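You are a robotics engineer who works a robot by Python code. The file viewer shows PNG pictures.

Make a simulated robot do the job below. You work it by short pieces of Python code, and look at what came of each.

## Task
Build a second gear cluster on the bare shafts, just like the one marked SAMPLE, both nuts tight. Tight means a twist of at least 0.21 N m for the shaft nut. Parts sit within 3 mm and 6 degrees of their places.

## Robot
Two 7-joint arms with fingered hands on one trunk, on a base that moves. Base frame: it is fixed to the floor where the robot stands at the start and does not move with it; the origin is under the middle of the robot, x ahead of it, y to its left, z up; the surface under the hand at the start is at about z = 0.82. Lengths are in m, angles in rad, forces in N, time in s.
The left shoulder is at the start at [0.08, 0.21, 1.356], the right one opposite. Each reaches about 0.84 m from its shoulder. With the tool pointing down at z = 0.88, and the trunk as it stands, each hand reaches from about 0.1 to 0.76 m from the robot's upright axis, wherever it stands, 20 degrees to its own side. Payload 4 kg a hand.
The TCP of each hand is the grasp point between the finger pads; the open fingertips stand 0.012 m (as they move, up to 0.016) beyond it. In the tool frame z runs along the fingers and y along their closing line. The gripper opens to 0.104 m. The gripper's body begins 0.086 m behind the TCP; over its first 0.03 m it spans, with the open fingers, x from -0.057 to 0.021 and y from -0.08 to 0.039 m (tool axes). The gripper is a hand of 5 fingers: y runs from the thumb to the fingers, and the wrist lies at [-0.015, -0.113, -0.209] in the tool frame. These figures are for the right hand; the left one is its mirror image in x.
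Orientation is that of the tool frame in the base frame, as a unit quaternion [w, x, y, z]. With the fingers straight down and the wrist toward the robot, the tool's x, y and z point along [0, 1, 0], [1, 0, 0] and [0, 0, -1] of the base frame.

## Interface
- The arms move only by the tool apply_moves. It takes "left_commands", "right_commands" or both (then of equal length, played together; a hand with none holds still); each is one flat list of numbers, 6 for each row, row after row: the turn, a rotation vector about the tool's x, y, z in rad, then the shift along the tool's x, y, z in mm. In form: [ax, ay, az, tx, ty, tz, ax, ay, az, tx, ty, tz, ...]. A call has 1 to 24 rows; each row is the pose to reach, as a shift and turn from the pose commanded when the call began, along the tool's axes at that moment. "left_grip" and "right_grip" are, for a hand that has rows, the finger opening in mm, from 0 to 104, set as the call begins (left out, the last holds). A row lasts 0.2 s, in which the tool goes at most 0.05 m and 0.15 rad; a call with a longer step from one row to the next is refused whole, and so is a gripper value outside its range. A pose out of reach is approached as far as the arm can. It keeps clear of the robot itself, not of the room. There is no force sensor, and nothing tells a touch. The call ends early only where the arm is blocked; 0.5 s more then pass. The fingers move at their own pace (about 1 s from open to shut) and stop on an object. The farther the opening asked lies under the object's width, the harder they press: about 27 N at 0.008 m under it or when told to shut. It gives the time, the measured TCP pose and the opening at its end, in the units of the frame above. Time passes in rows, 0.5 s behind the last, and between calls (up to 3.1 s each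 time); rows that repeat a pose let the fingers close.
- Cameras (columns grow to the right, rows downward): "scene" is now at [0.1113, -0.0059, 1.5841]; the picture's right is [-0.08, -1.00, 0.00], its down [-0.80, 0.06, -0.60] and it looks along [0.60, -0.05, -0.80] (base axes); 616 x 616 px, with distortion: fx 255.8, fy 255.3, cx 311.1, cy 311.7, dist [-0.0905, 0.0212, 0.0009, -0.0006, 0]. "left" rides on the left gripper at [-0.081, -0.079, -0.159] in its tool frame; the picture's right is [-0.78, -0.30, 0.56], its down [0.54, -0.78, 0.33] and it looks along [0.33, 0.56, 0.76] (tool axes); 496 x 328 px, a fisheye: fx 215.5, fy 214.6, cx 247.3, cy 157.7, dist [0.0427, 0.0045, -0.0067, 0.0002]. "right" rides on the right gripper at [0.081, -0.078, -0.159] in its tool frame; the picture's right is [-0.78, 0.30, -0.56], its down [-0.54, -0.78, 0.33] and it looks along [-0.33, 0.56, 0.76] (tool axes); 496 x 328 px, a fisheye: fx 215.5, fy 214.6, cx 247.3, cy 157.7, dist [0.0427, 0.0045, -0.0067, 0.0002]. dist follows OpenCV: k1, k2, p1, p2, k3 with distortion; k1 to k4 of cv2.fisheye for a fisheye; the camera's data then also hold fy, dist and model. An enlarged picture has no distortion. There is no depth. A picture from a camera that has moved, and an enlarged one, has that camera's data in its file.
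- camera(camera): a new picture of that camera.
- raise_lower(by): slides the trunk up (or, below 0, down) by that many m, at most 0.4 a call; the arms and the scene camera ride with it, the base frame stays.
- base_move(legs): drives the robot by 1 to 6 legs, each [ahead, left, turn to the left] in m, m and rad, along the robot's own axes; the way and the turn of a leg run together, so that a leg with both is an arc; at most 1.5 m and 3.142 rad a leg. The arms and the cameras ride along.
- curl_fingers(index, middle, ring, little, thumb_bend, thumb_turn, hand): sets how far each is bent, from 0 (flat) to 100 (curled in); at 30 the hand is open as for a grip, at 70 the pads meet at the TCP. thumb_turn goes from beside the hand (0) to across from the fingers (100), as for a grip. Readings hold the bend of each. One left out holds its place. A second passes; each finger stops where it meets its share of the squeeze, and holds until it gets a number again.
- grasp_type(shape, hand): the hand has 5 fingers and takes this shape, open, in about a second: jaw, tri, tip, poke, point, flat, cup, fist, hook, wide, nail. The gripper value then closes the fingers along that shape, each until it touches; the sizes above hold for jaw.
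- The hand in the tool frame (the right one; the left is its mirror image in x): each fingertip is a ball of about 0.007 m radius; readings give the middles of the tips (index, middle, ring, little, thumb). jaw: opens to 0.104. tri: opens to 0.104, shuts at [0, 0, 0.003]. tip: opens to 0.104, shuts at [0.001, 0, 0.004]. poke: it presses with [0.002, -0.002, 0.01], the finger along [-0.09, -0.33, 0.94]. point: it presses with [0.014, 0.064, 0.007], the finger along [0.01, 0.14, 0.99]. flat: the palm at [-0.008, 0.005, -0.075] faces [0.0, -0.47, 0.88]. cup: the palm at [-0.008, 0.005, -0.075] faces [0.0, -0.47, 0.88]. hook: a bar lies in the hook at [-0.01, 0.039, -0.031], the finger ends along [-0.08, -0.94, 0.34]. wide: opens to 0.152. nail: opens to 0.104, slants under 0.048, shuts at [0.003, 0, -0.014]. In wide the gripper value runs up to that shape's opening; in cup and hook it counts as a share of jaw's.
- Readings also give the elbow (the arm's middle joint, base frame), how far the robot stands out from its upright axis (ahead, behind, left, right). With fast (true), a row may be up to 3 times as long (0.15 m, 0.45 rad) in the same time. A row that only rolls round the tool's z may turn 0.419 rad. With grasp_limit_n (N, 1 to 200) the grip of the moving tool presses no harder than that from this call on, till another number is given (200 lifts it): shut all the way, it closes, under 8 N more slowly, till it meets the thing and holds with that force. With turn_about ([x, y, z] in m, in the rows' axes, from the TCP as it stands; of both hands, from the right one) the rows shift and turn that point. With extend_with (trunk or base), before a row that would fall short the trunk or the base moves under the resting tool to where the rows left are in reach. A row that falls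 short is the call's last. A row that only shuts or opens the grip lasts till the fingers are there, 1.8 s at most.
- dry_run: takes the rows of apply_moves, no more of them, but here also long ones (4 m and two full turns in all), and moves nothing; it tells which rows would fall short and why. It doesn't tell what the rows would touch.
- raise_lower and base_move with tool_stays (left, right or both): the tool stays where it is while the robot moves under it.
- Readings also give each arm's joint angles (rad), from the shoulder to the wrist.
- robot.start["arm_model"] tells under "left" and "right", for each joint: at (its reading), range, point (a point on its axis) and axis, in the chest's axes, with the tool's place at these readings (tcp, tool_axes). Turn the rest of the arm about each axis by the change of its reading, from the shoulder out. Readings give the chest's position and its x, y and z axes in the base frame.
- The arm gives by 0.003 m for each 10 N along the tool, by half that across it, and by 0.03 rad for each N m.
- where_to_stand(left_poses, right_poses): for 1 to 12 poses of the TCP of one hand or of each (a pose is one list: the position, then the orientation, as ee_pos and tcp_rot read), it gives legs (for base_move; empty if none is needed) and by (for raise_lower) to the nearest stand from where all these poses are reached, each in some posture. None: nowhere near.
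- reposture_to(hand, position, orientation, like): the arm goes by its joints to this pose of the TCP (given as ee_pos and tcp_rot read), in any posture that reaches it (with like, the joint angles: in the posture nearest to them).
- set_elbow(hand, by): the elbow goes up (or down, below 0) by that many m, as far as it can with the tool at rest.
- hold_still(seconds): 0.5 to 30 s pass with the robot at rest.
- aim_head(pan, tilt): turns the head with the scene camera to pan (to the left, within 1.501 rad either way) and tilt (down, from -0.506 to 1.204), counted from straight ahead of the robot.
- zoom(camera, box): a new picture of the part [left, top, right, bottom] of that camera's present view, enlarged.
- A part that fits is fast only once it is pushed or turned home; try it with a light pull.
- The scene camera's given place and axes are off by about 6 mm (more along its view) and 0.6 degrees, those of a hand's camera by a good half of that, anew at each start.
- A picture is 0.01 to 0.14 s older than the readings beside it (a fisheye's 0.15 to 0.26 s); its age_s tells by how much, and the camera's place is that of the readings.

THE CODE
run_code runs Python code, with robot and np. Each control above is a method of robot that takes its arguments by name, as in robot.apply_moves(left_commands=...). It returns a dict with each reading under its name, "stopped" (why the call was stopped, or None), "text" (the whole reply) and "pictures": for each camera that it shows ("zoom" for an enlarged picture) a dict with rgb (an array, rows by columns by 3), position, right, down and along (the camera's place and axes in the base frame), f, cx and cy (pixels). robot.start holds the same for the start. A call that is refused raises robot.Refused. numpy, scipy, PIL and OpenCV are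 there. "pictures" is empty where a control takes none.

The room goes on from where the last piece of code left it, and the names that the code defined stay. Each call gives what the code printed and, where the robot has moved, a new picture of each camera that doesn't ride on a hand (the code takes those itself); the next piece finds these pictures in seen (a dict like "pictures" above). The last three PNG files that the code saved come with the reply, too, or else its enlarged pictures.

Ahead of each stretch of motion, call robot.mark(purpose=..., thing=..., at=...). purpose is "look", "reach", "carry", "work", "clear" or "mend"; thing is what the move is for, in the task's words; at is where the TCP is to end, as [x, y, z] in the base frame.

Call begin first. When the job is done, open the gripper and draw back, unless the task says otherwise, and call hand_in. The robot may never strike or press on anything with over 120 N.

Request:
begin()

```text
The code runs in /workdir/runs/start0.
t: 0.0
left_ee_pos: [0.4611, 0.2174, 1.1513]
left_tcp_rot: [-0.001, 0.708, 0.707, -0.001]
left_grip_width: 0.1035
left_shape: jaw
left_bend: [30.0, 30.0, 30.0, 30.0, 30.0, 97.0]
left_fingertips: [[-0.0052, 0.0577, 0.0032], [0.0118, 0.0598, 0.0037], [0.0282, 0.0597, -0.0002], [0.0433, 0.0572, -0.0184], [-0.0002, -0.0594, 0.0026]]
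left_joint angles: [0.112, 0.545, -0.03, 2.096, 0.072, -1.993, -0.03]
left_elbow: [0.2181, 0.2258, 1.091]
right_ee_pos: [0.5171, -0.1944, 1.1578]
right_tcp_rot: [-0.001, 0.708, 0.706, 0.0]
right_grip_width: 0.1034
right_shape: jaw
right_bend: [30.0, 30.0, 30.0, 30.0, 30.0, 97.0]
right_fingertips: [[0.0062, 0.0583, 0.0028], [-0.0113, 0.0588, 0.0033], [-0.0283, 0.0583, 0.0004], [-0.0433, 0.0571, -0.0187], [-0.0001, -0.0597, 0.0015]]
right_joint angles: [0.152, 0.674, -0.187, 1.881, 0.101, -1.894, 0.101]
right_elbow: [0.2493, -0.2369, 1.111]
trunk travel left (down, up): [-0.731, 0.109]
robot x, y, heading: [0.0033, -0.0011, -0.004]
stands out: [0.594, 0.27, 0.281, 0.289]
chest position: [0.0039, -0.0006, 1.3561]
chest axes: [[1.0, 0.0, -0.0025], [0.0, 1.0, 0.0], [0.0025, 0.0, 1.0]]
head pan, tilt: [-0.077, 0.927]
at 0 s; pictures: scene
```

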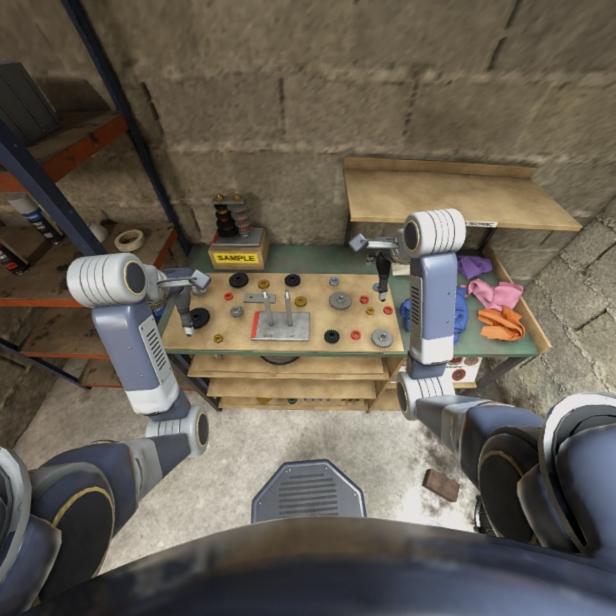

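```python
import numpy as np, cv2
from PIL import Image
print(robot.start.keys())
p=robot.start['pictures']['scene']
print({k:v for k,v in p.items() if k!='rgb'})
Z={}
for name,box in [('samp',[185,180,285,280]),('board',[170,220,410,400]),('mid',[230,260,330,360])]:
    r=robot.zoom(camera='scene',box=box)
    Z[name]=r['pictures']['zoom']
    print(name,Z[name]['rgb'].shape,{k:v for k,v in Z[name].items() if k!='rgb'})
    Image.fromarray(Z[name]['rgb']).save(name+'.png')
print(r['text'])
print(robot.start['arm_model'])
```

```text
dict_keys(['stopped', 'text', 't', 'left_ee_pos', 'left_tcp_rot', 'left_grip_width', 'left_shape', 'left_bend', 'left_fingertips', 'left_joint angles', 'left_elbow', 'right_ee_pos', 'right_tcp_rot', 'right_grip_width', 'right_shape', 'right_bend', 'right_fingertips', 'right_joint angles', 'right_elbow', 'trunk travel left (down, up)', 'robot x, y, heading', 'stands out', 'chest position', 'chest axes', 'head pan, tilt', 'pictures', 'arm_model'])
{'position': array([ 0.1113, -0.0059,  1.5841]), 'right': array([-7.630e-02, -9.971e-01,  2.000e-04]), 'down': array([-0.7991,  0.061 , -0.5981]), 'along': array([ 0.5963, -0.0458, -0.8015]), 'f': 255.8, 'cx': 311.1, 'cy': 311.7, 'fy': 255.3, 'dist': array([-0.0905,  0.0212,  0.0009, -0.0006,  0.    ]), 'model': 'radial', 'age_s': 0.02}
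samp (616, 616, 3) {'position': array([ 0.1113, -0.0059,  1.5841]), 'right': array([-7.630e-02, -9.971e-01,  2.000e-04]), 'down': array([-0.7991,  0.061 , -0.5981]), 'along': array([ 0.5963, -0.0458, -0.8015]), 'f': 1481.4, 'cx': 765.6, 'cy': 800.5, 'age_s': 0.02}
board (616, 616, 3) {'position': array([ 0.1113, -0.0059,  1.5841]), 'right': array([-7.630e-02, -9.971e-01,  2.000e-04]), 'down': array([-0.7991,  0.061 , -0.5981]), 'along': array([ 0.5963, -0.0458, -0.8015]), 'f': 635.1, 'cx': 363.7, 'cy': 312.9, 'age_s': 0.02}
mid (616, 616, 3) {'position': array([ 0.1113, -0.0059,  1.5841]), 'right': array([-7.630e-02, -9.971e-01,  2.000e-04]), 'down': array([-0.7991,  0.061 , -0.5981]), 'along': array([ 0.5963, -0.0458, -0.8015]), 'f': 1554.2, 'cx': 499.6, 'cy': 318.9, 'age_s': 0.02}
6.08 times; it has an f, cx and cy of its own
{'left': {'at': [0.11188, 0.54402, -0.02985, 2.09631, 0.07208, -1.99317, -0.0295], 'range': [[-1.8675, 1.8675], [-1.15192, 2.16421], [-2.56563, 2.56563], [0.03491, 2.56563], [-2.86234, 2.86234], [-2.00713, 2.00713], [-3.00197, 3.00197]], 'point': [[0.0764, 0.21, 0.0703], [0.0766, 0.21, 0.0003], [0.1231, 0.2152, -0.0766], [0.2145, 0.226, -0.2664], [0.2429, 0.227, -0.1725], [0.3404, 0.2327, 0.0066], [0.3827, 0.2326, -0.0492]], 'axis': [[-0.0025, 0.0, 1.0], [0.1116, -0.9938, 0.0003], [-0.5165, -0.0578, 0.8543], [0.0862, -0.9962, -0.0152], [-0.4779, -0.0279, -0.878], [0.0231, -0.9995, 0.0192], [-0.6051, 0.0013, 0.7962]], 'slides': [False, False, False, False, False, False, False], 'tcp': [0.4547, 0.2174, -0.2022], 'tool_axes': [[0.0004, 1.0, -0.0014], [1.0, -0.0003, 0.0041], [0.0041, -0.0014, -1.0]]}, 'right': {'at': [0.15097, 0.6737, -0.18675, 1.88199, 0.10071, -1.89455, 0.10053], 'range': [[-1.8675, 1.8675], [-1.15192, 2.16421], [-2.56563, 2.56563],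 [0.03491, 2.56563], [-2.86234, 2.86234], [-2.00713, 2.00713], [-3.00197, 3.00197]], 'point': [[0.0764, -0.21, 0.0703], [0.0766, -0.21, 0.0003], [0.1323, -0.2185, -0.0699], [0.2465, -0.2395, -0.246], [0.2835, -0.2292, -0.1558], [0.3974, -0.2101, 0.0124], [0.4398, -0.2101, -0.0433]], 'axis': [[0.0025, 0.0, -1.0], [-0.1504, -0.9886, -0.0004], [0.6187, -0.0938, -0.78], [-0.0046, -0.9933, 0.1158], [0.5583, 0.0936, 0.8243], [0.0789, -0.9951, 0.0595], [0.6053, 0.0004, -0.796]], 'slides': [False, False, False, False, False, False, False], 'tcp': [0.5118, -0.1949, -0.1963], 'tool_axes': [[0.001, 1.0, 0.0013], [1.0, -0.001, 0.0044], [0.0044, 0.0013, -1.0]]}}
at 0 s; pictures: samp.png, board.png, mid.png
```

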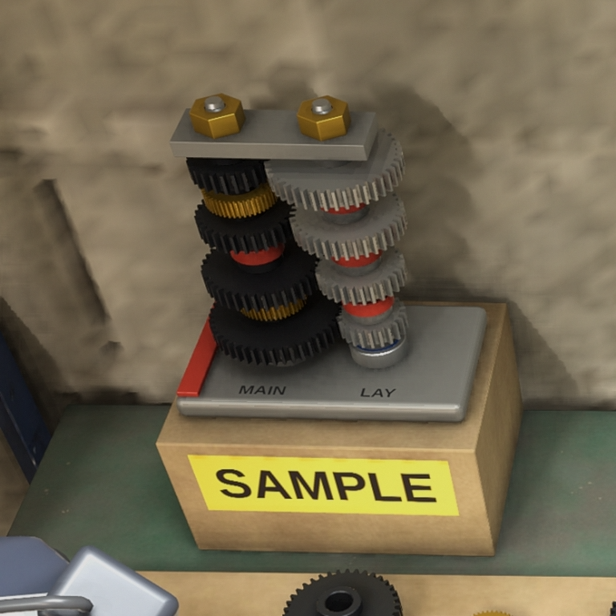

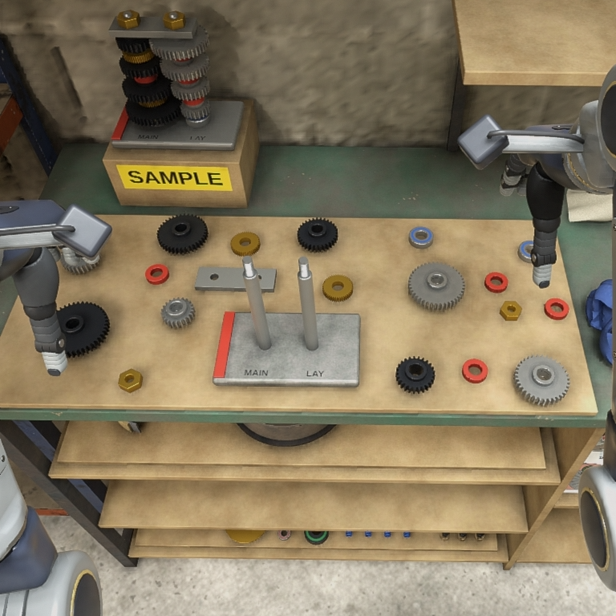

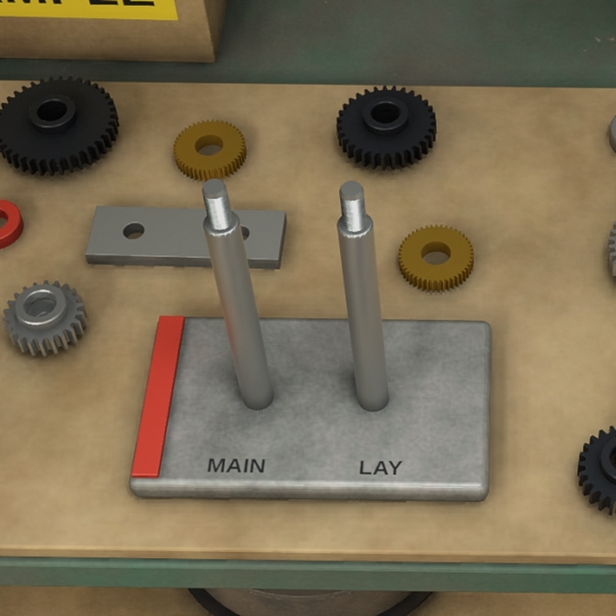

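```python
for name,box in [('l',[170,255,270,355]),('r',[310,260,410,360])]:
    r=robot.zoom(camera='scene',box=box)
    Z[name]=r['pictures']['zoom']
    Image.fromarray(Z[name]['rgb']).save(name+'.png')
H={}
for c in ['left','right']:
    r=robot.camera(camera=c)
    H[c]=r['pictures'][c]
    print({k:v for k,v in H[c].items() if k!='rgb'})
im=np.vstack([H['left']['rgb'],H['right']['rgb']])
Image.fromarray(im).resize((992,1312),Image.LANCZOS).save('hands.png')
```

```text
{'position': array([0.3823, 0.1349, 1.3096]), 'right': array([-0.2957, -0.7769, -0.5559]), 'down': array([-0.777 ,  0.5342, -0.3332]), 'along': array([ 0.5558,  0.3333, -0.7615]), 'f': 215.5, 'cx': 247.3, 'cy': 157.7, 'fy': 214.6, 'dist': array([ 0.0427,  0.0045, -0.0067,  0.0002]), 'model': 'fisheye', 'age_s': 0.181}
{'position': array([ 0.4381, -0.1143,  1.315 ]), 'right': array([ 0.2953, -0.7776,  0.5551]), 'down': array([-0.7769, -0.5336, -0.3341]), 'along': array([ 0.556 , -0.3326, -0.7617]), 'f': 215.5, 'cx': 247.3, 'cy': 157.7, 'fy': 214.6, 'dist': array([ 0.0427,  0.0045, -0.0067,  0.0002]), 'model': 'fisheye', 'age_s': 0.173}
at 0 s; pictures: l.png, r.png, hands.png
```

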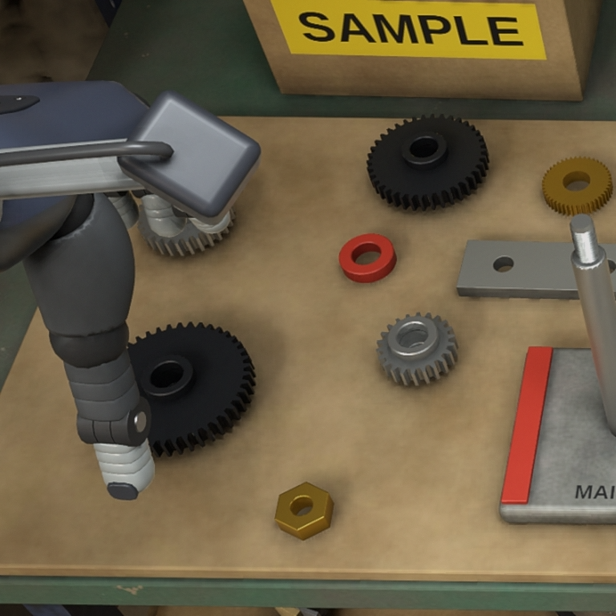

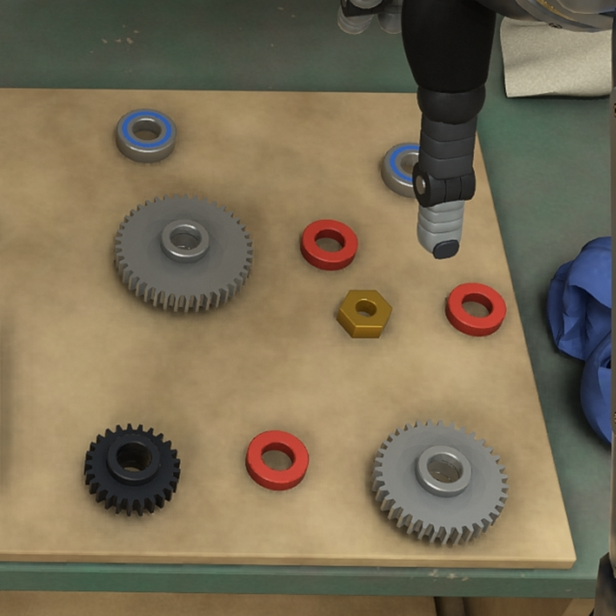

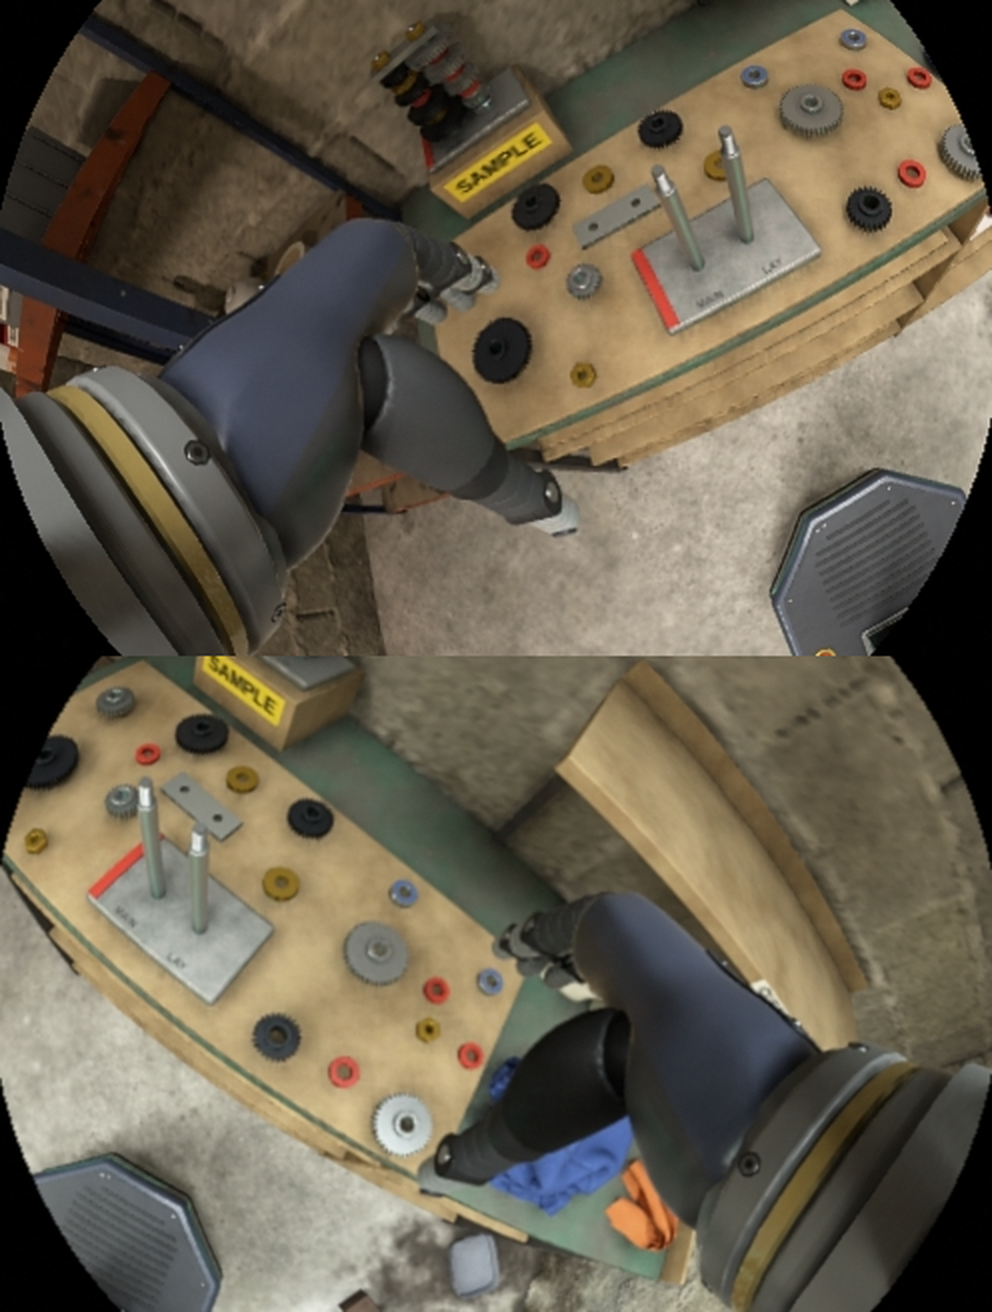

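```python
def zoom(cam,box,name=None):
    r=robot.zoom(camera=cam,box=[int(b) for b in box])
    p=r['pictures']['zoom']
    if name:
        Z[name]=p
        Image.fromarray(p['rgb']).save(name+'.png')
    return p
p=zoom('scene',[207,190,262,245],'s2')
p=zoom('left',[175,0,275,95],'s3')
print(p['rgb'].shape,{k:v for k,v in p.items() if k!='rgb'})
im=Z['s2']['rgb'].astype(float)/255
Image.fromarray((im**0.5*255).astype(np.uint8)).resize((1232,1232),Image.LANCZOS).save('s2b.png')
im=Z['s3']['rgb'].astype(float)/255
Image.fromarray((im**0.55*255).astype(np.uint8)).resize((im.shape[1]*2,im.shape[0]*2),Image.LANCZOS).save('s3b.png')
```

```text
(496, 496, 3) {'position': array([0.3823, 0.1349, 1.3096]), 'right': array([-0.2957, -0.7769, -0.5559]), 'down': array([-0.777 ,  0.5342, -0.3332]), 'along': array([ 0.5558,  0.3333, -0.7615]), 'f': 810.9, 'cx': 354.4, 'cy': 739.8, 'age_s': 0.181}
at 0 s; pictures: s3.png, s2b.png, s3b.png
```

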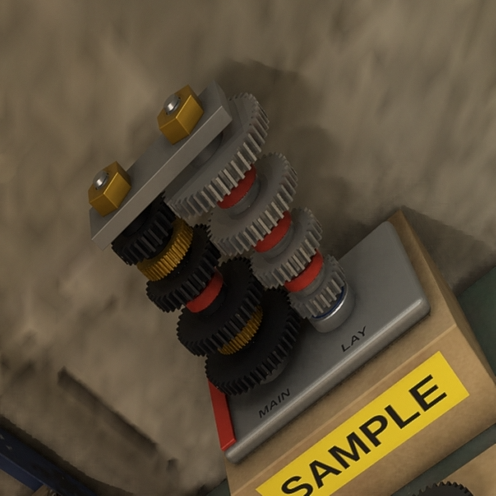

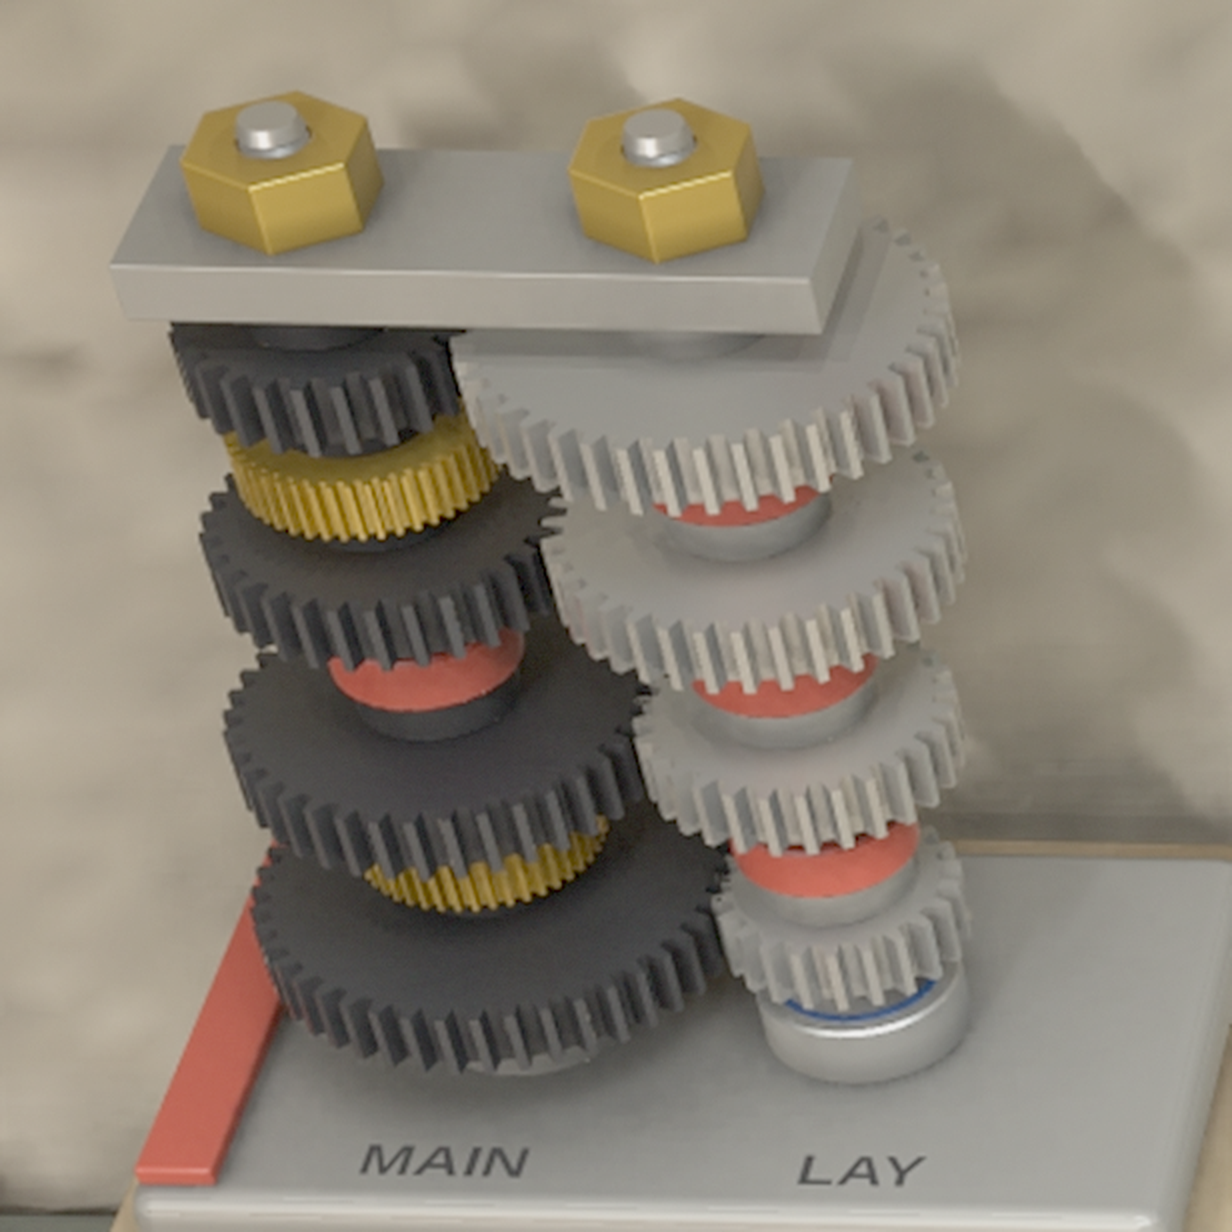

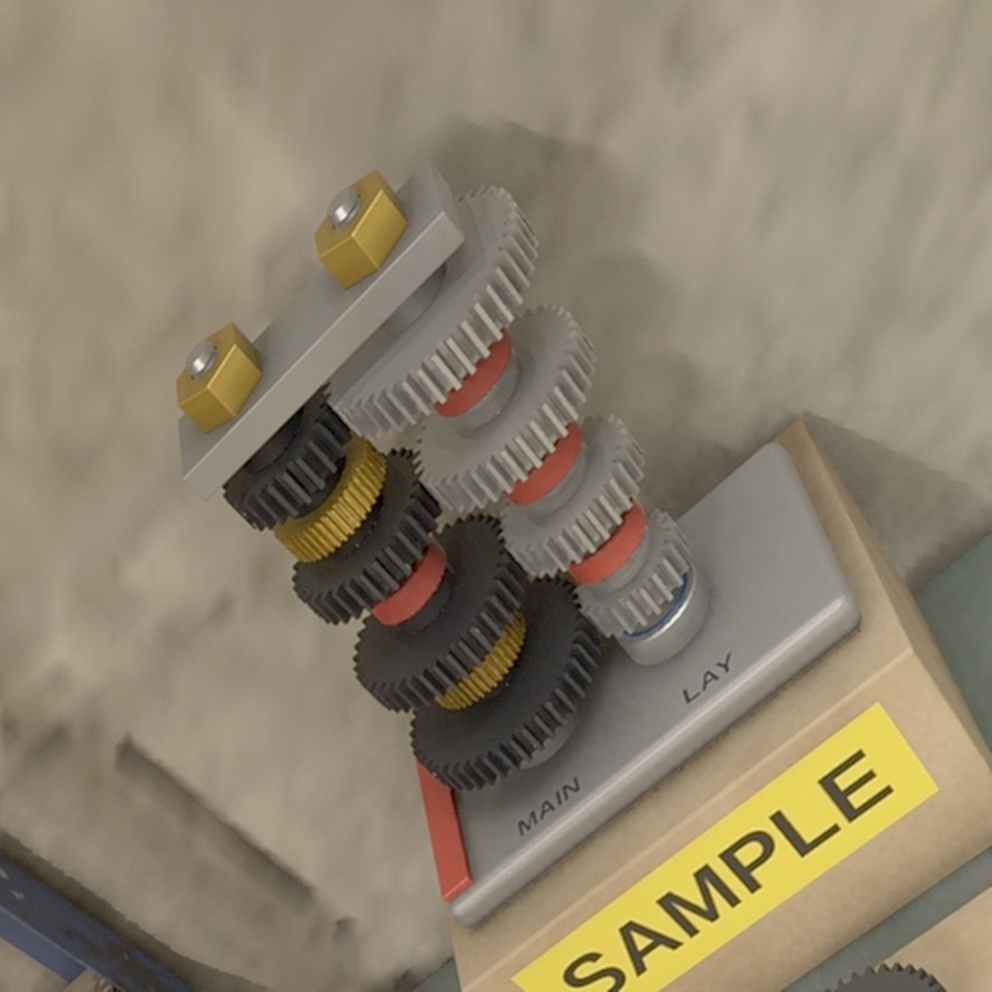

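```python
from scipy.spatial.transform import Rotation as Rot
from scipy.optimize import least_squares
np.set_printoptions(precision=4,suppress=True,linewidth=160)
def camR(p): return np.array([p['right'],p['down'],p['along']]).T
def project(p,P):
    P=np.atleast_2d(np.array(P,float)); X=(P-p['position'])@camR(p)
    m=p.get('model')
    K=np.array([[p['f'],0,p['cx']],[0,p.get('fy',p['f']),p['cy']],[0,0,1.]])
    if m=='fisheye':
        r=np.hypot(X[:,0],X[:,1]); th=np.arctan2(r,X[:,2]); k=p['dist']
        thd=th*(1+k[0]*th**2+k[1]*th**4+k[2]*th**6+k[3]*th**8)
        xy=X[:,:2]*(thd/np.maximum(r,1e-9))[:,None]
    elif m=='radial':
        return cv2.projectPoints(X,np.zeros(3),np.zeros(3),K,np.array(p['dist']))[0][:,0]
    else: xy=X[:,:2]/X[:,2:]
    return xy*[K[0,0],K[1,1]]+[K[0,2],K[1,2]]
def ray(p,u,v):
    m=p.get('model')
    K=np.array([[p['f'],0,p['cx']],[0,p.get('fy',p['f']),p['cy']],[0,0,1.]])
    pt=np.array([[[u,v]]],float)
    if m=='fisheye': xy=cv2.fisheye.undistortPoints(pt,K,np.array(p['dist']))[0,0]
    elif m=='radial': xy=cv2.undistortPoints(pt,K,np.array(p['dist']))[0,0]
    else: xy=[(u-K[0,2])/K[0,0],(v-K[1,2])/K[1,1]]
    d=camR(p)@np.array([xy[0],xy[1],1.]); return d/np.linalg.norm(d)
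def onz(p,u,v,z):
    d=ray(p,u,v); return p['position']+d*(z-p['position'][2])/d[2]
def tri(obs):
    A=np.zeros((3,3));b=np.zeros(3)
    for p,u,v in obs:
        d=ray(p,u,v); M=np.eye(3)-np.outer(d,d); A+=M;b+=M@p['position']
    X=np.linalg.solve(A,b)
    return X,[round(1000*np.linalg.norm(np.cross(X-p['position'],ray(p,u,v))),2) for p,u,v in obs]
def topview(p,z,xr,yr,res=0.0005):
    xs=np.arange(xr[1],xr[0],-res); ys=np.arange(yr[1],yr[0],-res)
    X,Y=np.meshgrid(xs,ys,indexing='ij')
    uv=project(p,np.c_[X.ravel(),Y.ravel(),np.full(X.size,z)]).reshape(X.shape+(2,)).astype(np.float32)
    return cv2.remap(p['rgb'],uv[...,0],uv[...,1],cv2.INTER_CUBIC)
S0=robot.start['pictures']['scene']
for n,(a,b,c) in {'red1':((368,256),(269,128),(74,49)),'brassR':((575,183),(299,89),(120,61))}.items():
    print(n,tri([(Z['l'],*a),(H['left'],*b),(H['right'],*c)]))
print('main top',tri([(Z['mid'],214,187),(H['left'],329,85.5),(H['right'],72.5,62)]))
print('lay top',tri([(Z['mid'],351,188),(H['left'],362.5,65.5),(H['right'],99.5,87)]))
zoom('left',[300,45,420,165],'Lmid')
zoom('right',[35,45,155,165],'Rmid')
for n in ['Lmid','Rmid']:
    Image.fromarray(Z[n]['rgb']).resize((992,992),Image.LANCZOS).save(n+'.png'); print(Z[n]['rgb'].shape,Z[n]['f'])
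```

```text
red1 (array([0.745 , 0.2447, 0.8634]), [np.float64(8.32), np.float64(6.96), np.float64(3.03)])
brassR (array([0.7844, 0.1164, 0.8776]), [np.float64(7.54), np.float64(5.16), np.float64(3.85)])
main top (array([0.6009, 0.0837, 1.0434]), [np.float64(5.8), np.float64(3.79), np.float64(2.45)])
lay top (array([0.5947, 0.0205, 1.0433]), [np.float64(5.58), np.float64(3.3), np.float64(3.77)])
(496, 496, 3) 575.9
(496, 496, 3) 430.0
at 0 s; pictures: Lmid.png, Rmid.png
```

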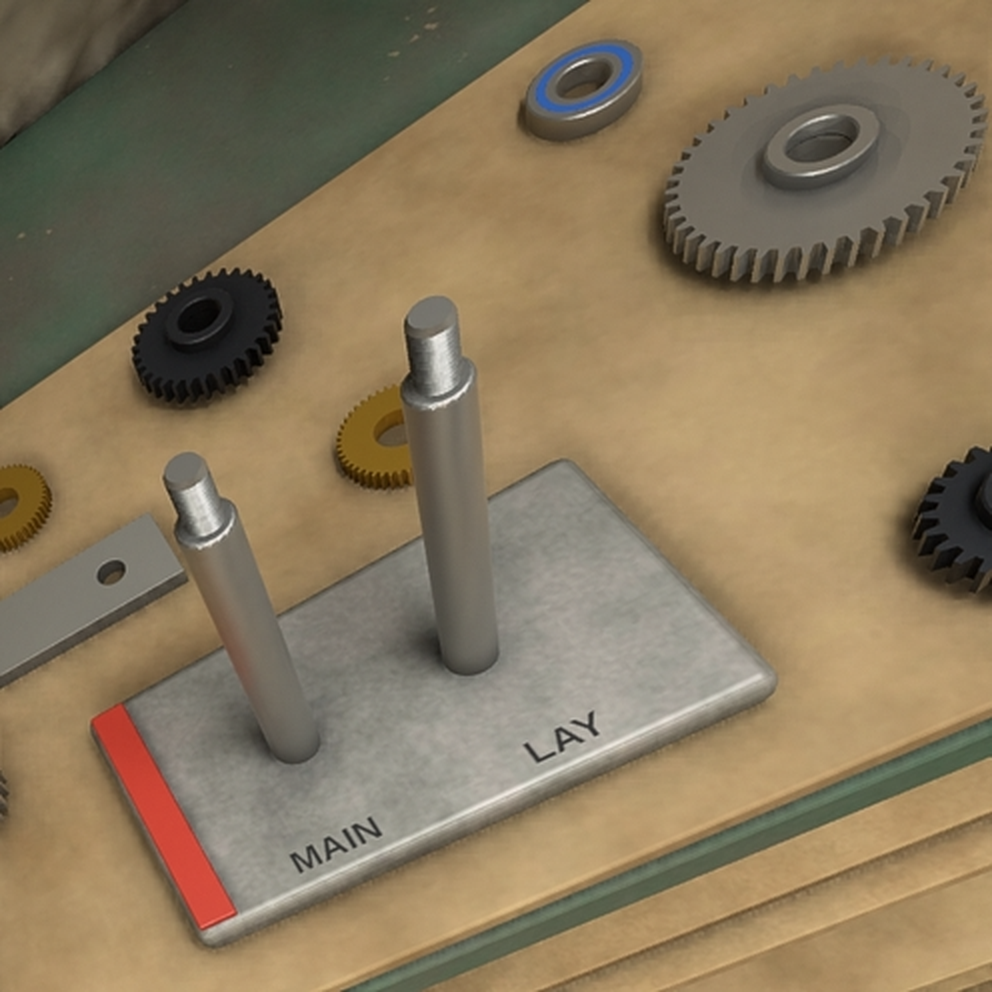

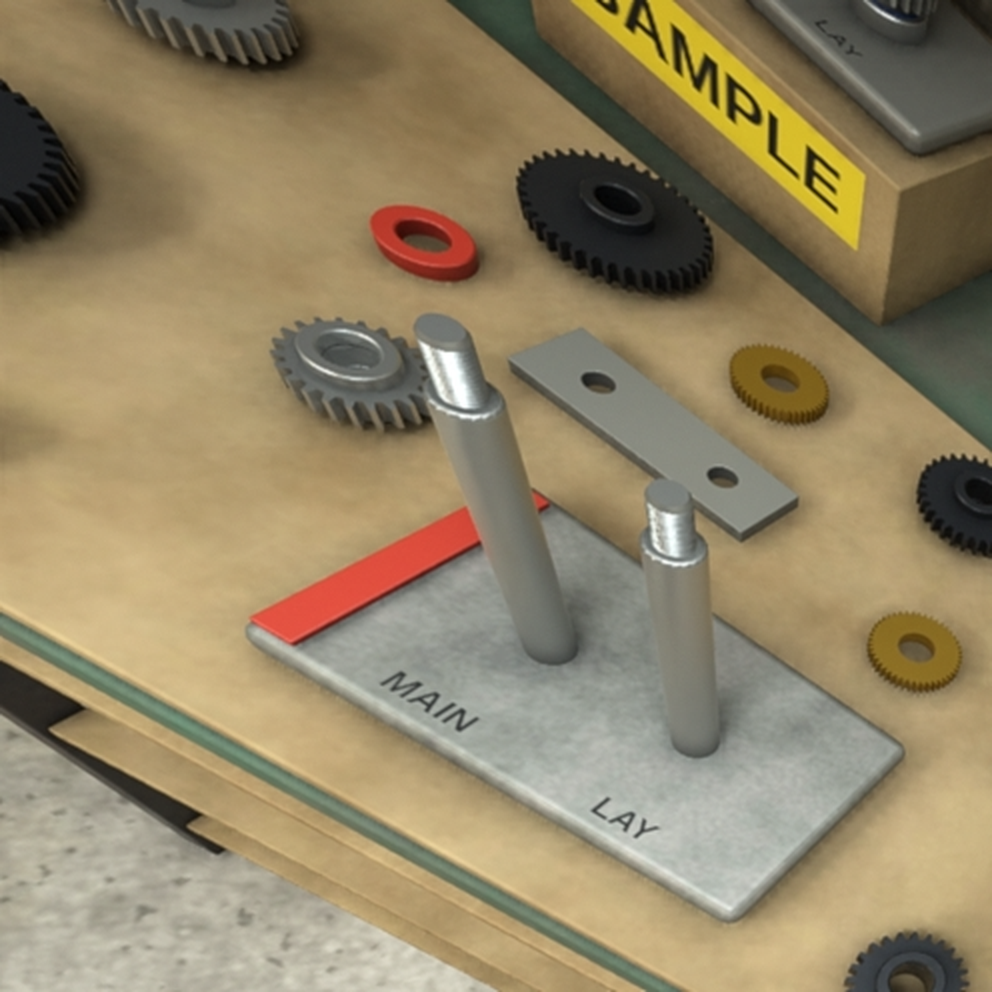

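```python
B=Z['board']
px={'bk2':(182,227),'brA':(245,241),'bk3':(317,229),'be1':(421,235),'be2':(528,249),'g2':(80,253),'r1':(157,272),'brB':(338,286),'g4':(436,279),'r2':(496,281),'n2':(511,308),'r3':(556,307),'g1':(177,307),'bk1':(76,322),'n1':(130,379),'bk4':(415,369),'r4':(475,369),'g3':(544,374)}
for k,(u,v) in px.items():
    print(k,onz(B,u,v,0.85))
ims=[topview(p,0.85,(0.5,0.88),(-0.4,0.42),0.0007) for p in (B,H['left'],H['right'])]
Image.fromarray(np.vstack(ims)).save('tv.png')
```

```text
bk2 [0.8511 0.2296 0.85  ]
brA [0.8126 0.1278 0.85  ]
bk3 [0.8301 0.0139 0.85  ]
be1 [ 0.8044 -0.1503  0.85  ]
be2 [ 0.7619 -0.3128  0.85  ]
g2 [0.8066 0.3821 0.85  ]
r1 [0.7584 0.2585 0.85  ]
brB [ 0.7102 -0.0135  0.85  ]
g4 [ 0.7125 -0.161   0.85  ]
r2 [ 0.7018 -0.2501  0.85  ]
n2 [ 0.65   -0.2616  0.85  ]
r3 [ 0.6468 -0.3271  0.85  ]
g1 [0.6888 0.2217 0.85  ]
bk1 [0.6726 0.3627 0.85  ]
n1 [0.5712 0.2724 0.85  ]
bk4 [ 0.5577 -0.1098  0.85  ]
r4 [ 0.5516 -0.1908  0.85  ]
g3 [ 0.5367 -0.2819  0.85  ]
at 0 s; pictures: tv.png
```

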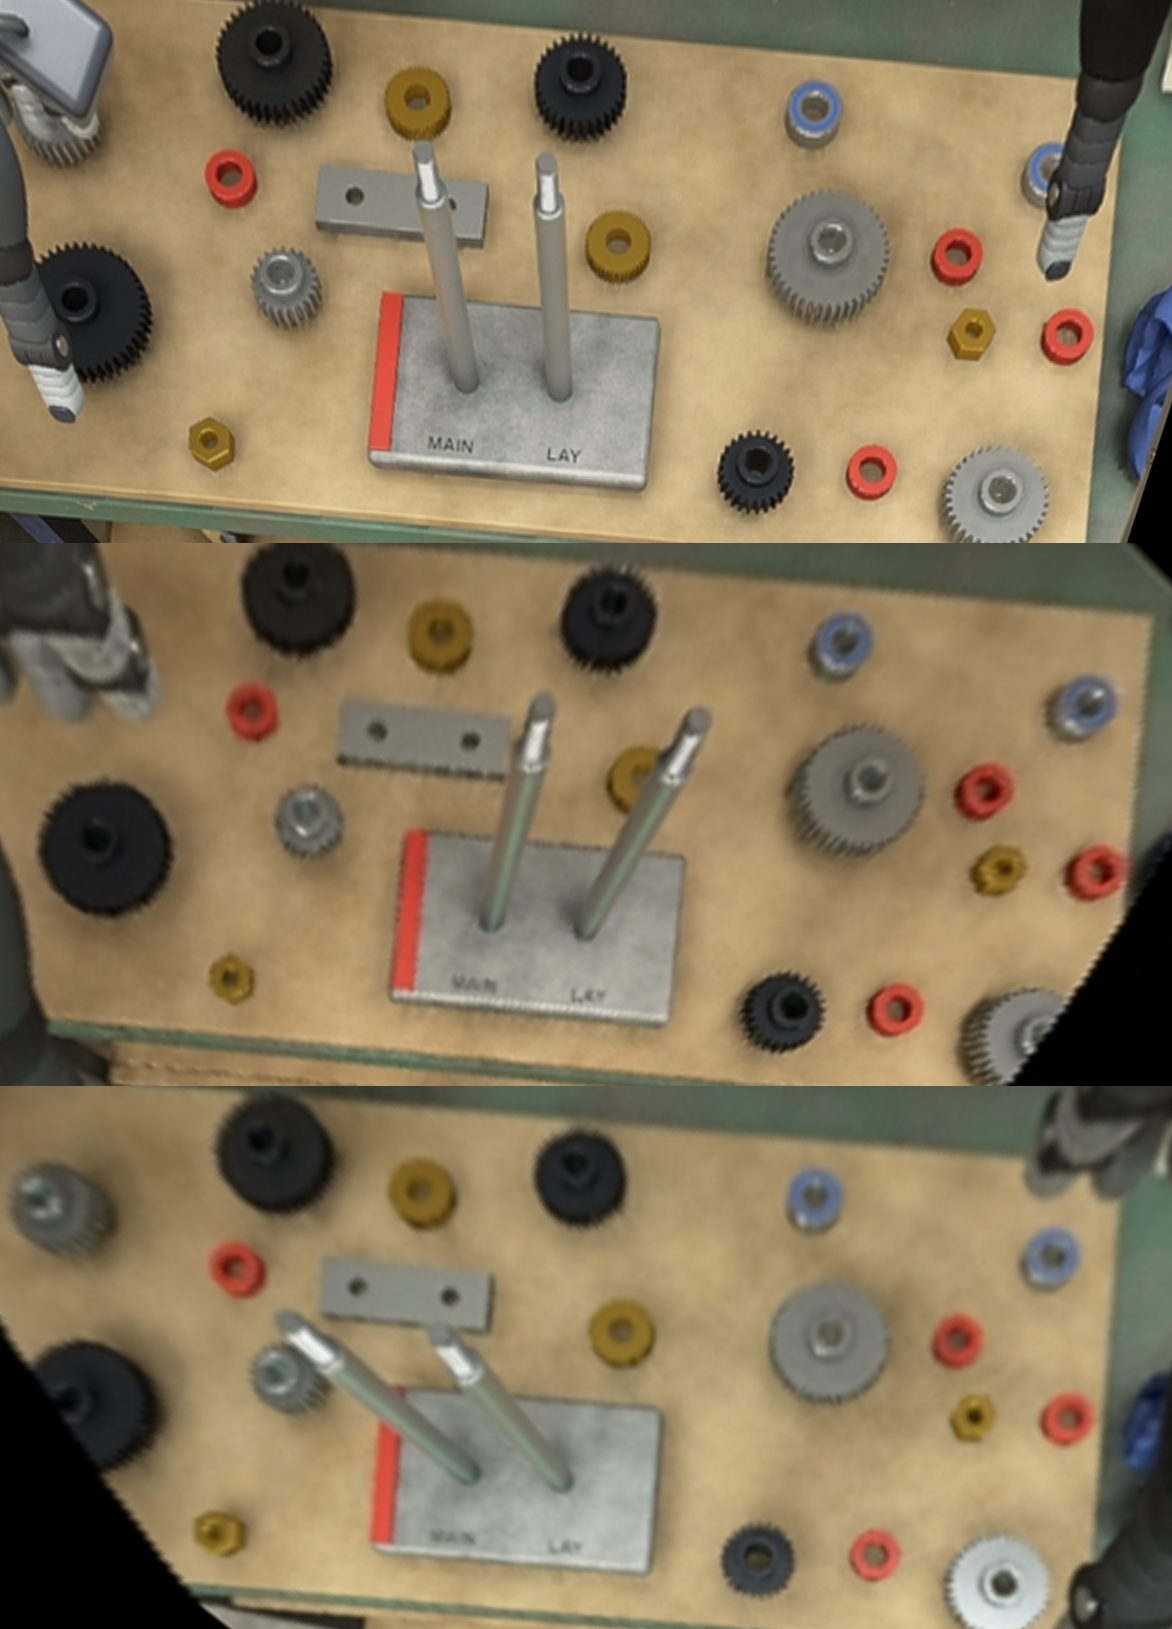

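```python
from scipy import ndimage as ndi
SIZE={'scene':(616,616),'left':(496,328),'right':(496,328)}
def zoom_at(cam,full,P,half=None):
    u,v=project(full,P)[0]; W,Hh=SIZE[cam]
    if half is None: half=50 if cam=='scene' else 40
    if not(3<u<W-3 and 3<v<Hh-3): return None
    u=np.clip(u,half,W-half); v=np.clip(v,half,Hh-half)
    p=zoom(cam,[round(u-half),round(v-half),round(u-half)+2*half,round(v-half)+2*half]); p['cam']=cam
    return p
FULL={'scene':S0,'left':H['left'],'right':H['right']}
gear=['bk1','bk2','bk3','bk4','g1','g2','g3','g4']
z0={k:(0.885 if k in gear else 0.872) for k in px}
P0={k:onz(B,*px[k],z0[k]) for k in px}
P0['hA']=onz(Z['mid'],133,231,0.87); P0['hB']=P0['hA']+[-0.005,-0.064,0]
P0['tM']=np.array([0.6009,0.0837,1.0434]);P0['tL']=np.array([0.5947,0.0205,1.0433])
ZZ={}
for k in P0:
    for c in FULL:
        try: p=zoom_at(c,FULL[c],P0[k])
        except Exception as e: print(k,c,e); p=None
        if p is not None: ZZ[k,c]=p
def tile(ims,n):
    h,w=ims[0].shape[:2]
    ims=list(ims)+[np.zeros_like(ims[0])]*((-len(ims))%n)
    return np.vstack([np.hstack(ims[i:i+n]) for i in range(0,len(ims),n)])
def gam(im,g=0.6): return ((im/255.)**g*255).astype(np.uint8)
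def tv_at(p,P,half=0.03,res=0.00025):
    n=int(round(half/res)); o=np.arange(n,-n,-1)*res
    X,Y=np.meshgrid(P[0]+o,P[1]+o,indexing='ij')
    uv=project(p,np.c_[X.ravel(),Y.ravel(),np.full(X.size,P[2])]).reshape(X.shape+(2,)).astype(np.float32)
    return cv2.remap(p['rgb'],uv[...,0],uv[...,1],cv2.INTER_CUBIC)
ks=list(P0)
ims=[]
for k in ks:
    for c in FULL:
        im=gam(tv_at(ZZ[k,c],P0[k],0.03,0.0003)) if (k,c) in ZZ else np.zeros((200,200,3),np.uint8)
        cv2.putText(im,k+' '+c,(2,12),0,0.45,(255,255,255),1); ims.append(im)
Image.fromarray(tile(ims[:36],6)).save('a.png');Image.fromarray(tile(ims[36:],6)).save('b.png')
```

```text
at 0 s; pictures: a.png, b.png
```

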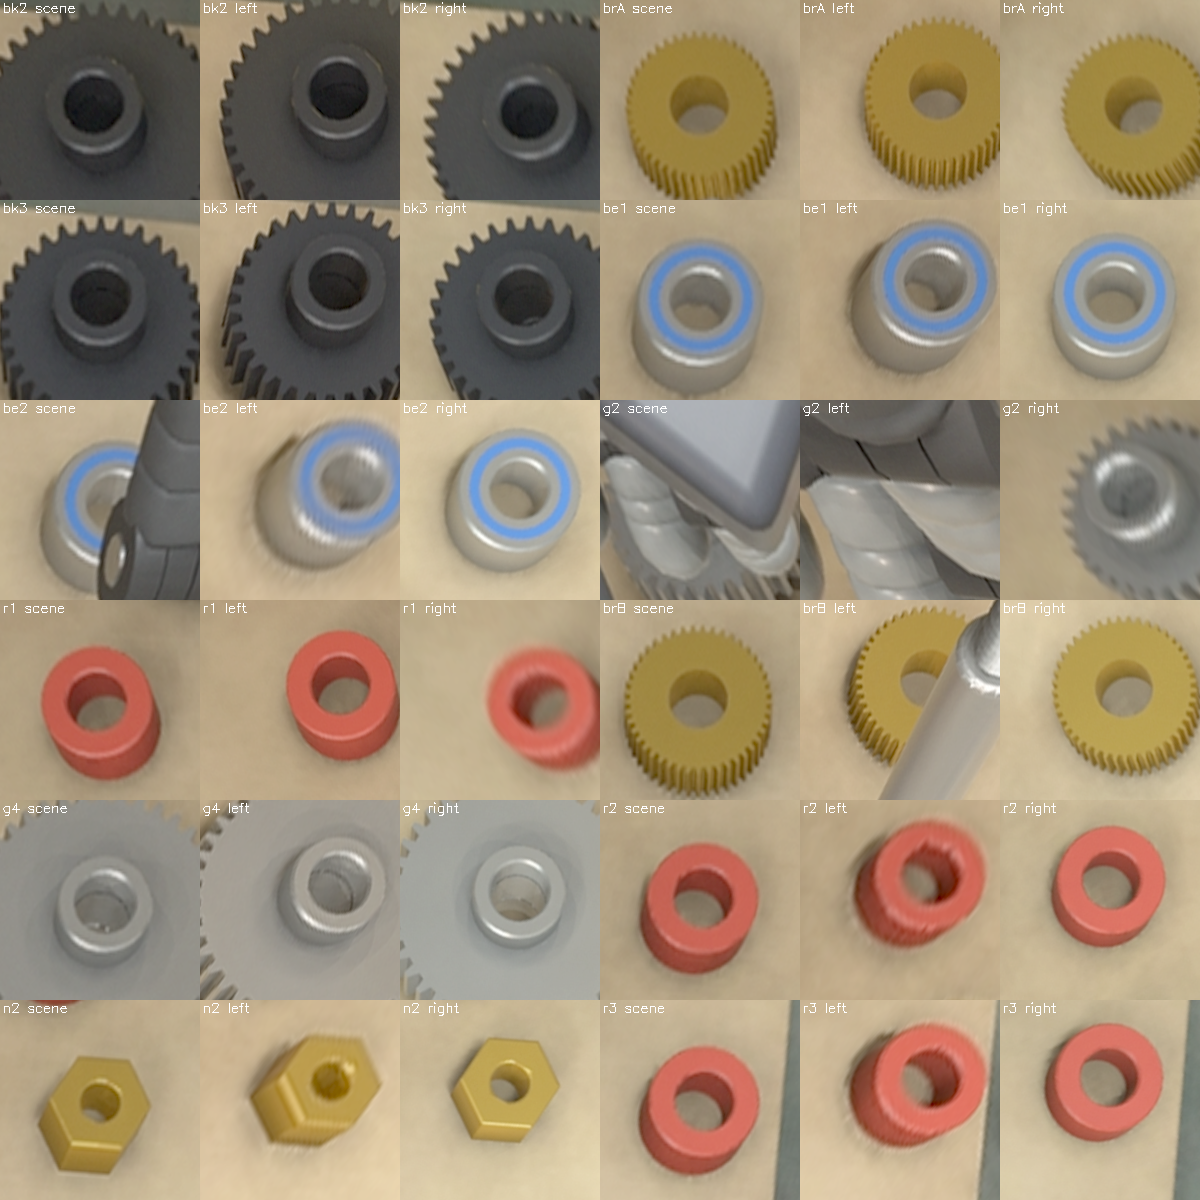

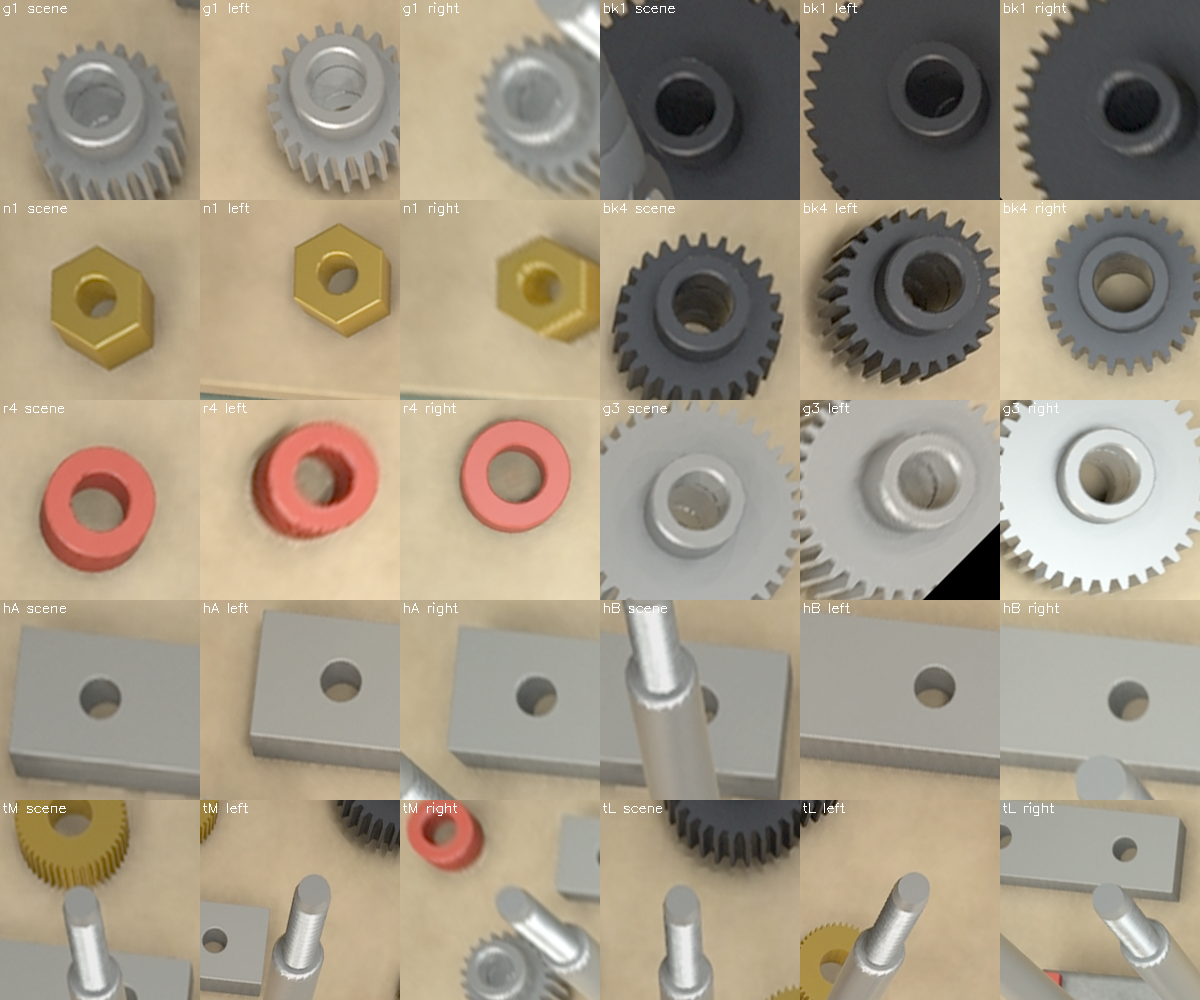

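```python
def fit_circle(p,P,r,search=0.002,rs=0.12,arc=None,res=0.0001,sig=0.00025):
    """best circle near P (plane z=P[2]); returns centre, radius, score"""
    half=r*1.3+search+0.002
    im=tv_at(p,P,half,res).astype(np.float32); n=im.shape[0]//2
    im=np.log(im+12)
    s=sig/res
    gx=np.stack([ndi.gaussian_filter(im[...,c],s,order=(1,0)) for c in range(3)],-1)
    gy=np.stack([ndi.gaussian_filter(im[...,c],s,order=(0,1)) for c in range(3)],-1)
    th=np.linspace(0,2*np.pi,90,endpoint=False) if arc is None else np.radians(np.linspace(arc[0],arc[1],70))
    c_,s_=np.cos(th),np.sin(th)
    def sc(q):
        i=(n-(q[0]+q[2]*c_)/res).astype(np.float32)[None];j=(n-(q[1]+q[2]*s_)/res).astype(np.float32)[None]
        a=cv2.remap(gx,j,i,cv2.INTER_LINEAR)[0];b=cv2.remap(gy,j,i,cv2.INTER_LINEAR)[0]
        g=np.linalg.norm(a*c_[:,None]+b*s_[:,None],axis=1)
        return np.mean(np.sqrt(g))
    best=(-1,None); st=0.0004
    for dx in np.arange(-search,search+1e-9,st):
        for dy in np.arange(-search,search+1e-9,st):
            for rr in (np.arange(r*(1-rs),r*(1+rs)+1e-9,0.0003) if rs>0 else [r]):
                v=sc((dx,dy,rr))
                if v>best[0]: best=(v,np.array([dx,dy,rr]))
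    from scipy.optimize import minimize
    q0=best[1]*1000
    if rs>0:
        o=minimize(lambda q:-sc(q/1000),q0,method='Nelder-Mead',options=dict(initial_simplex=np.vstack([q0,q0+0.2*np.eye(3)]),xatol=0.01,fatol=1e-6)); q=o.x/1000
    else:
        o=minimize(lambda q:-sc([q[0]/1000,q[1]/1000,r]),q0[:2],method='Nelder-Mead',options=dict(initial_simplex=np.vstack([q0[:2],q0[:2]+0.2*np.eye(2)]),xatol=0.01,fatol=1e-6)); q=np.r_[o.x/1000,r]
    return np.array([P[0]+q[0],P[1]+q[1],P[2]]),q[2],-o.fun
def draw_c(p,C,r,half=0.02,res=0.0002,label=''):
    im=gam(tv_at(p,C,half,res)); n=im.shape[0]//2
    for t in np.linspace(0,2*np.pi,24,endpoint=False):
        cv2.circle(im,(int(round(n+r/res*np.cos(t))),int(round(n+r/res*np.sin(t)))),1,(0,255,0),-1)
    cv2.putText(im,label,(2,12),0,0.45,(255,255,255),1)
    return im
picks={'bk2':[(93,104),(139,94),(130,112)],'brA':[(99,104),(138,89),(133,105)],'bk3':[(100,96),(135,81),(123,98)],'be1':[(101,99),(134,80),(114,93)],
'be2':[None,None,(120,88)],'g2':[None,None,(126,95)],'r1':[(96,101),(140,85),(138,99)],'brB':[(97,98),None,(124,87)],'g4':[(105,101),(137,84),(119,92)],
'r2':[(102,98),(132,74),(110,80)],'n2':[(100,102),(130,80),(110,82)],'r3':[(104,101),(131,77),(108,77)],'g1':[(94,101),(135,89),(132,99)],'bk1':[(85,105),(133,88),(131,104)],
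'n1':[(96,98),(137,74),(141,83)],'bk4':[(102,102),(133,81),(123,82)],'r4':[(100,102),(124,77),(115,74)],'g3':[(97,100),(129,78),(110,72)],'hA':[(100,98),(141,81),(136,96)],'hB':[None,(134,86),(128,100)],
'tM':[(83,105),(114,91),(112,102)],'tL':[(81,103),(113,89),(110,101)]}
OBS=[];ims=[]
for k,l in picks.items():
    for c,q in zip(['scene','left','right'],l):
        if q is None: continue
        P=P0[k]+np.array([100-q[1],100-q[0],0])*0.0003
        r={'n':0.0058,'h':0.0062,'t':0.0052}.get(k[0],0.0088)
        rs=0.08
        if k[:2]=='be': r=0.0153;rs=0.04
        C,rr,s=fit_circle(ZZ[k,c],P,r,search=0.0008,rs=rs)
        uv=project(ZZ[k,c],C)[0]
        OBS.append(dict(k=k,p={a:b for a,b in ZZ[k,c].items() if a!='rgb'},uv=uv,r=rr,z=C[2]))
        ims.append(draw_c(ZZ[k,c],C,rr,0.018,0.00024,'%s %s %.1f'%(k,c[0],rr*1000)))
Image.fromarray(tile(ims,9)).save('a.png')
```

```text
at 0 s; pictures: a.png
```

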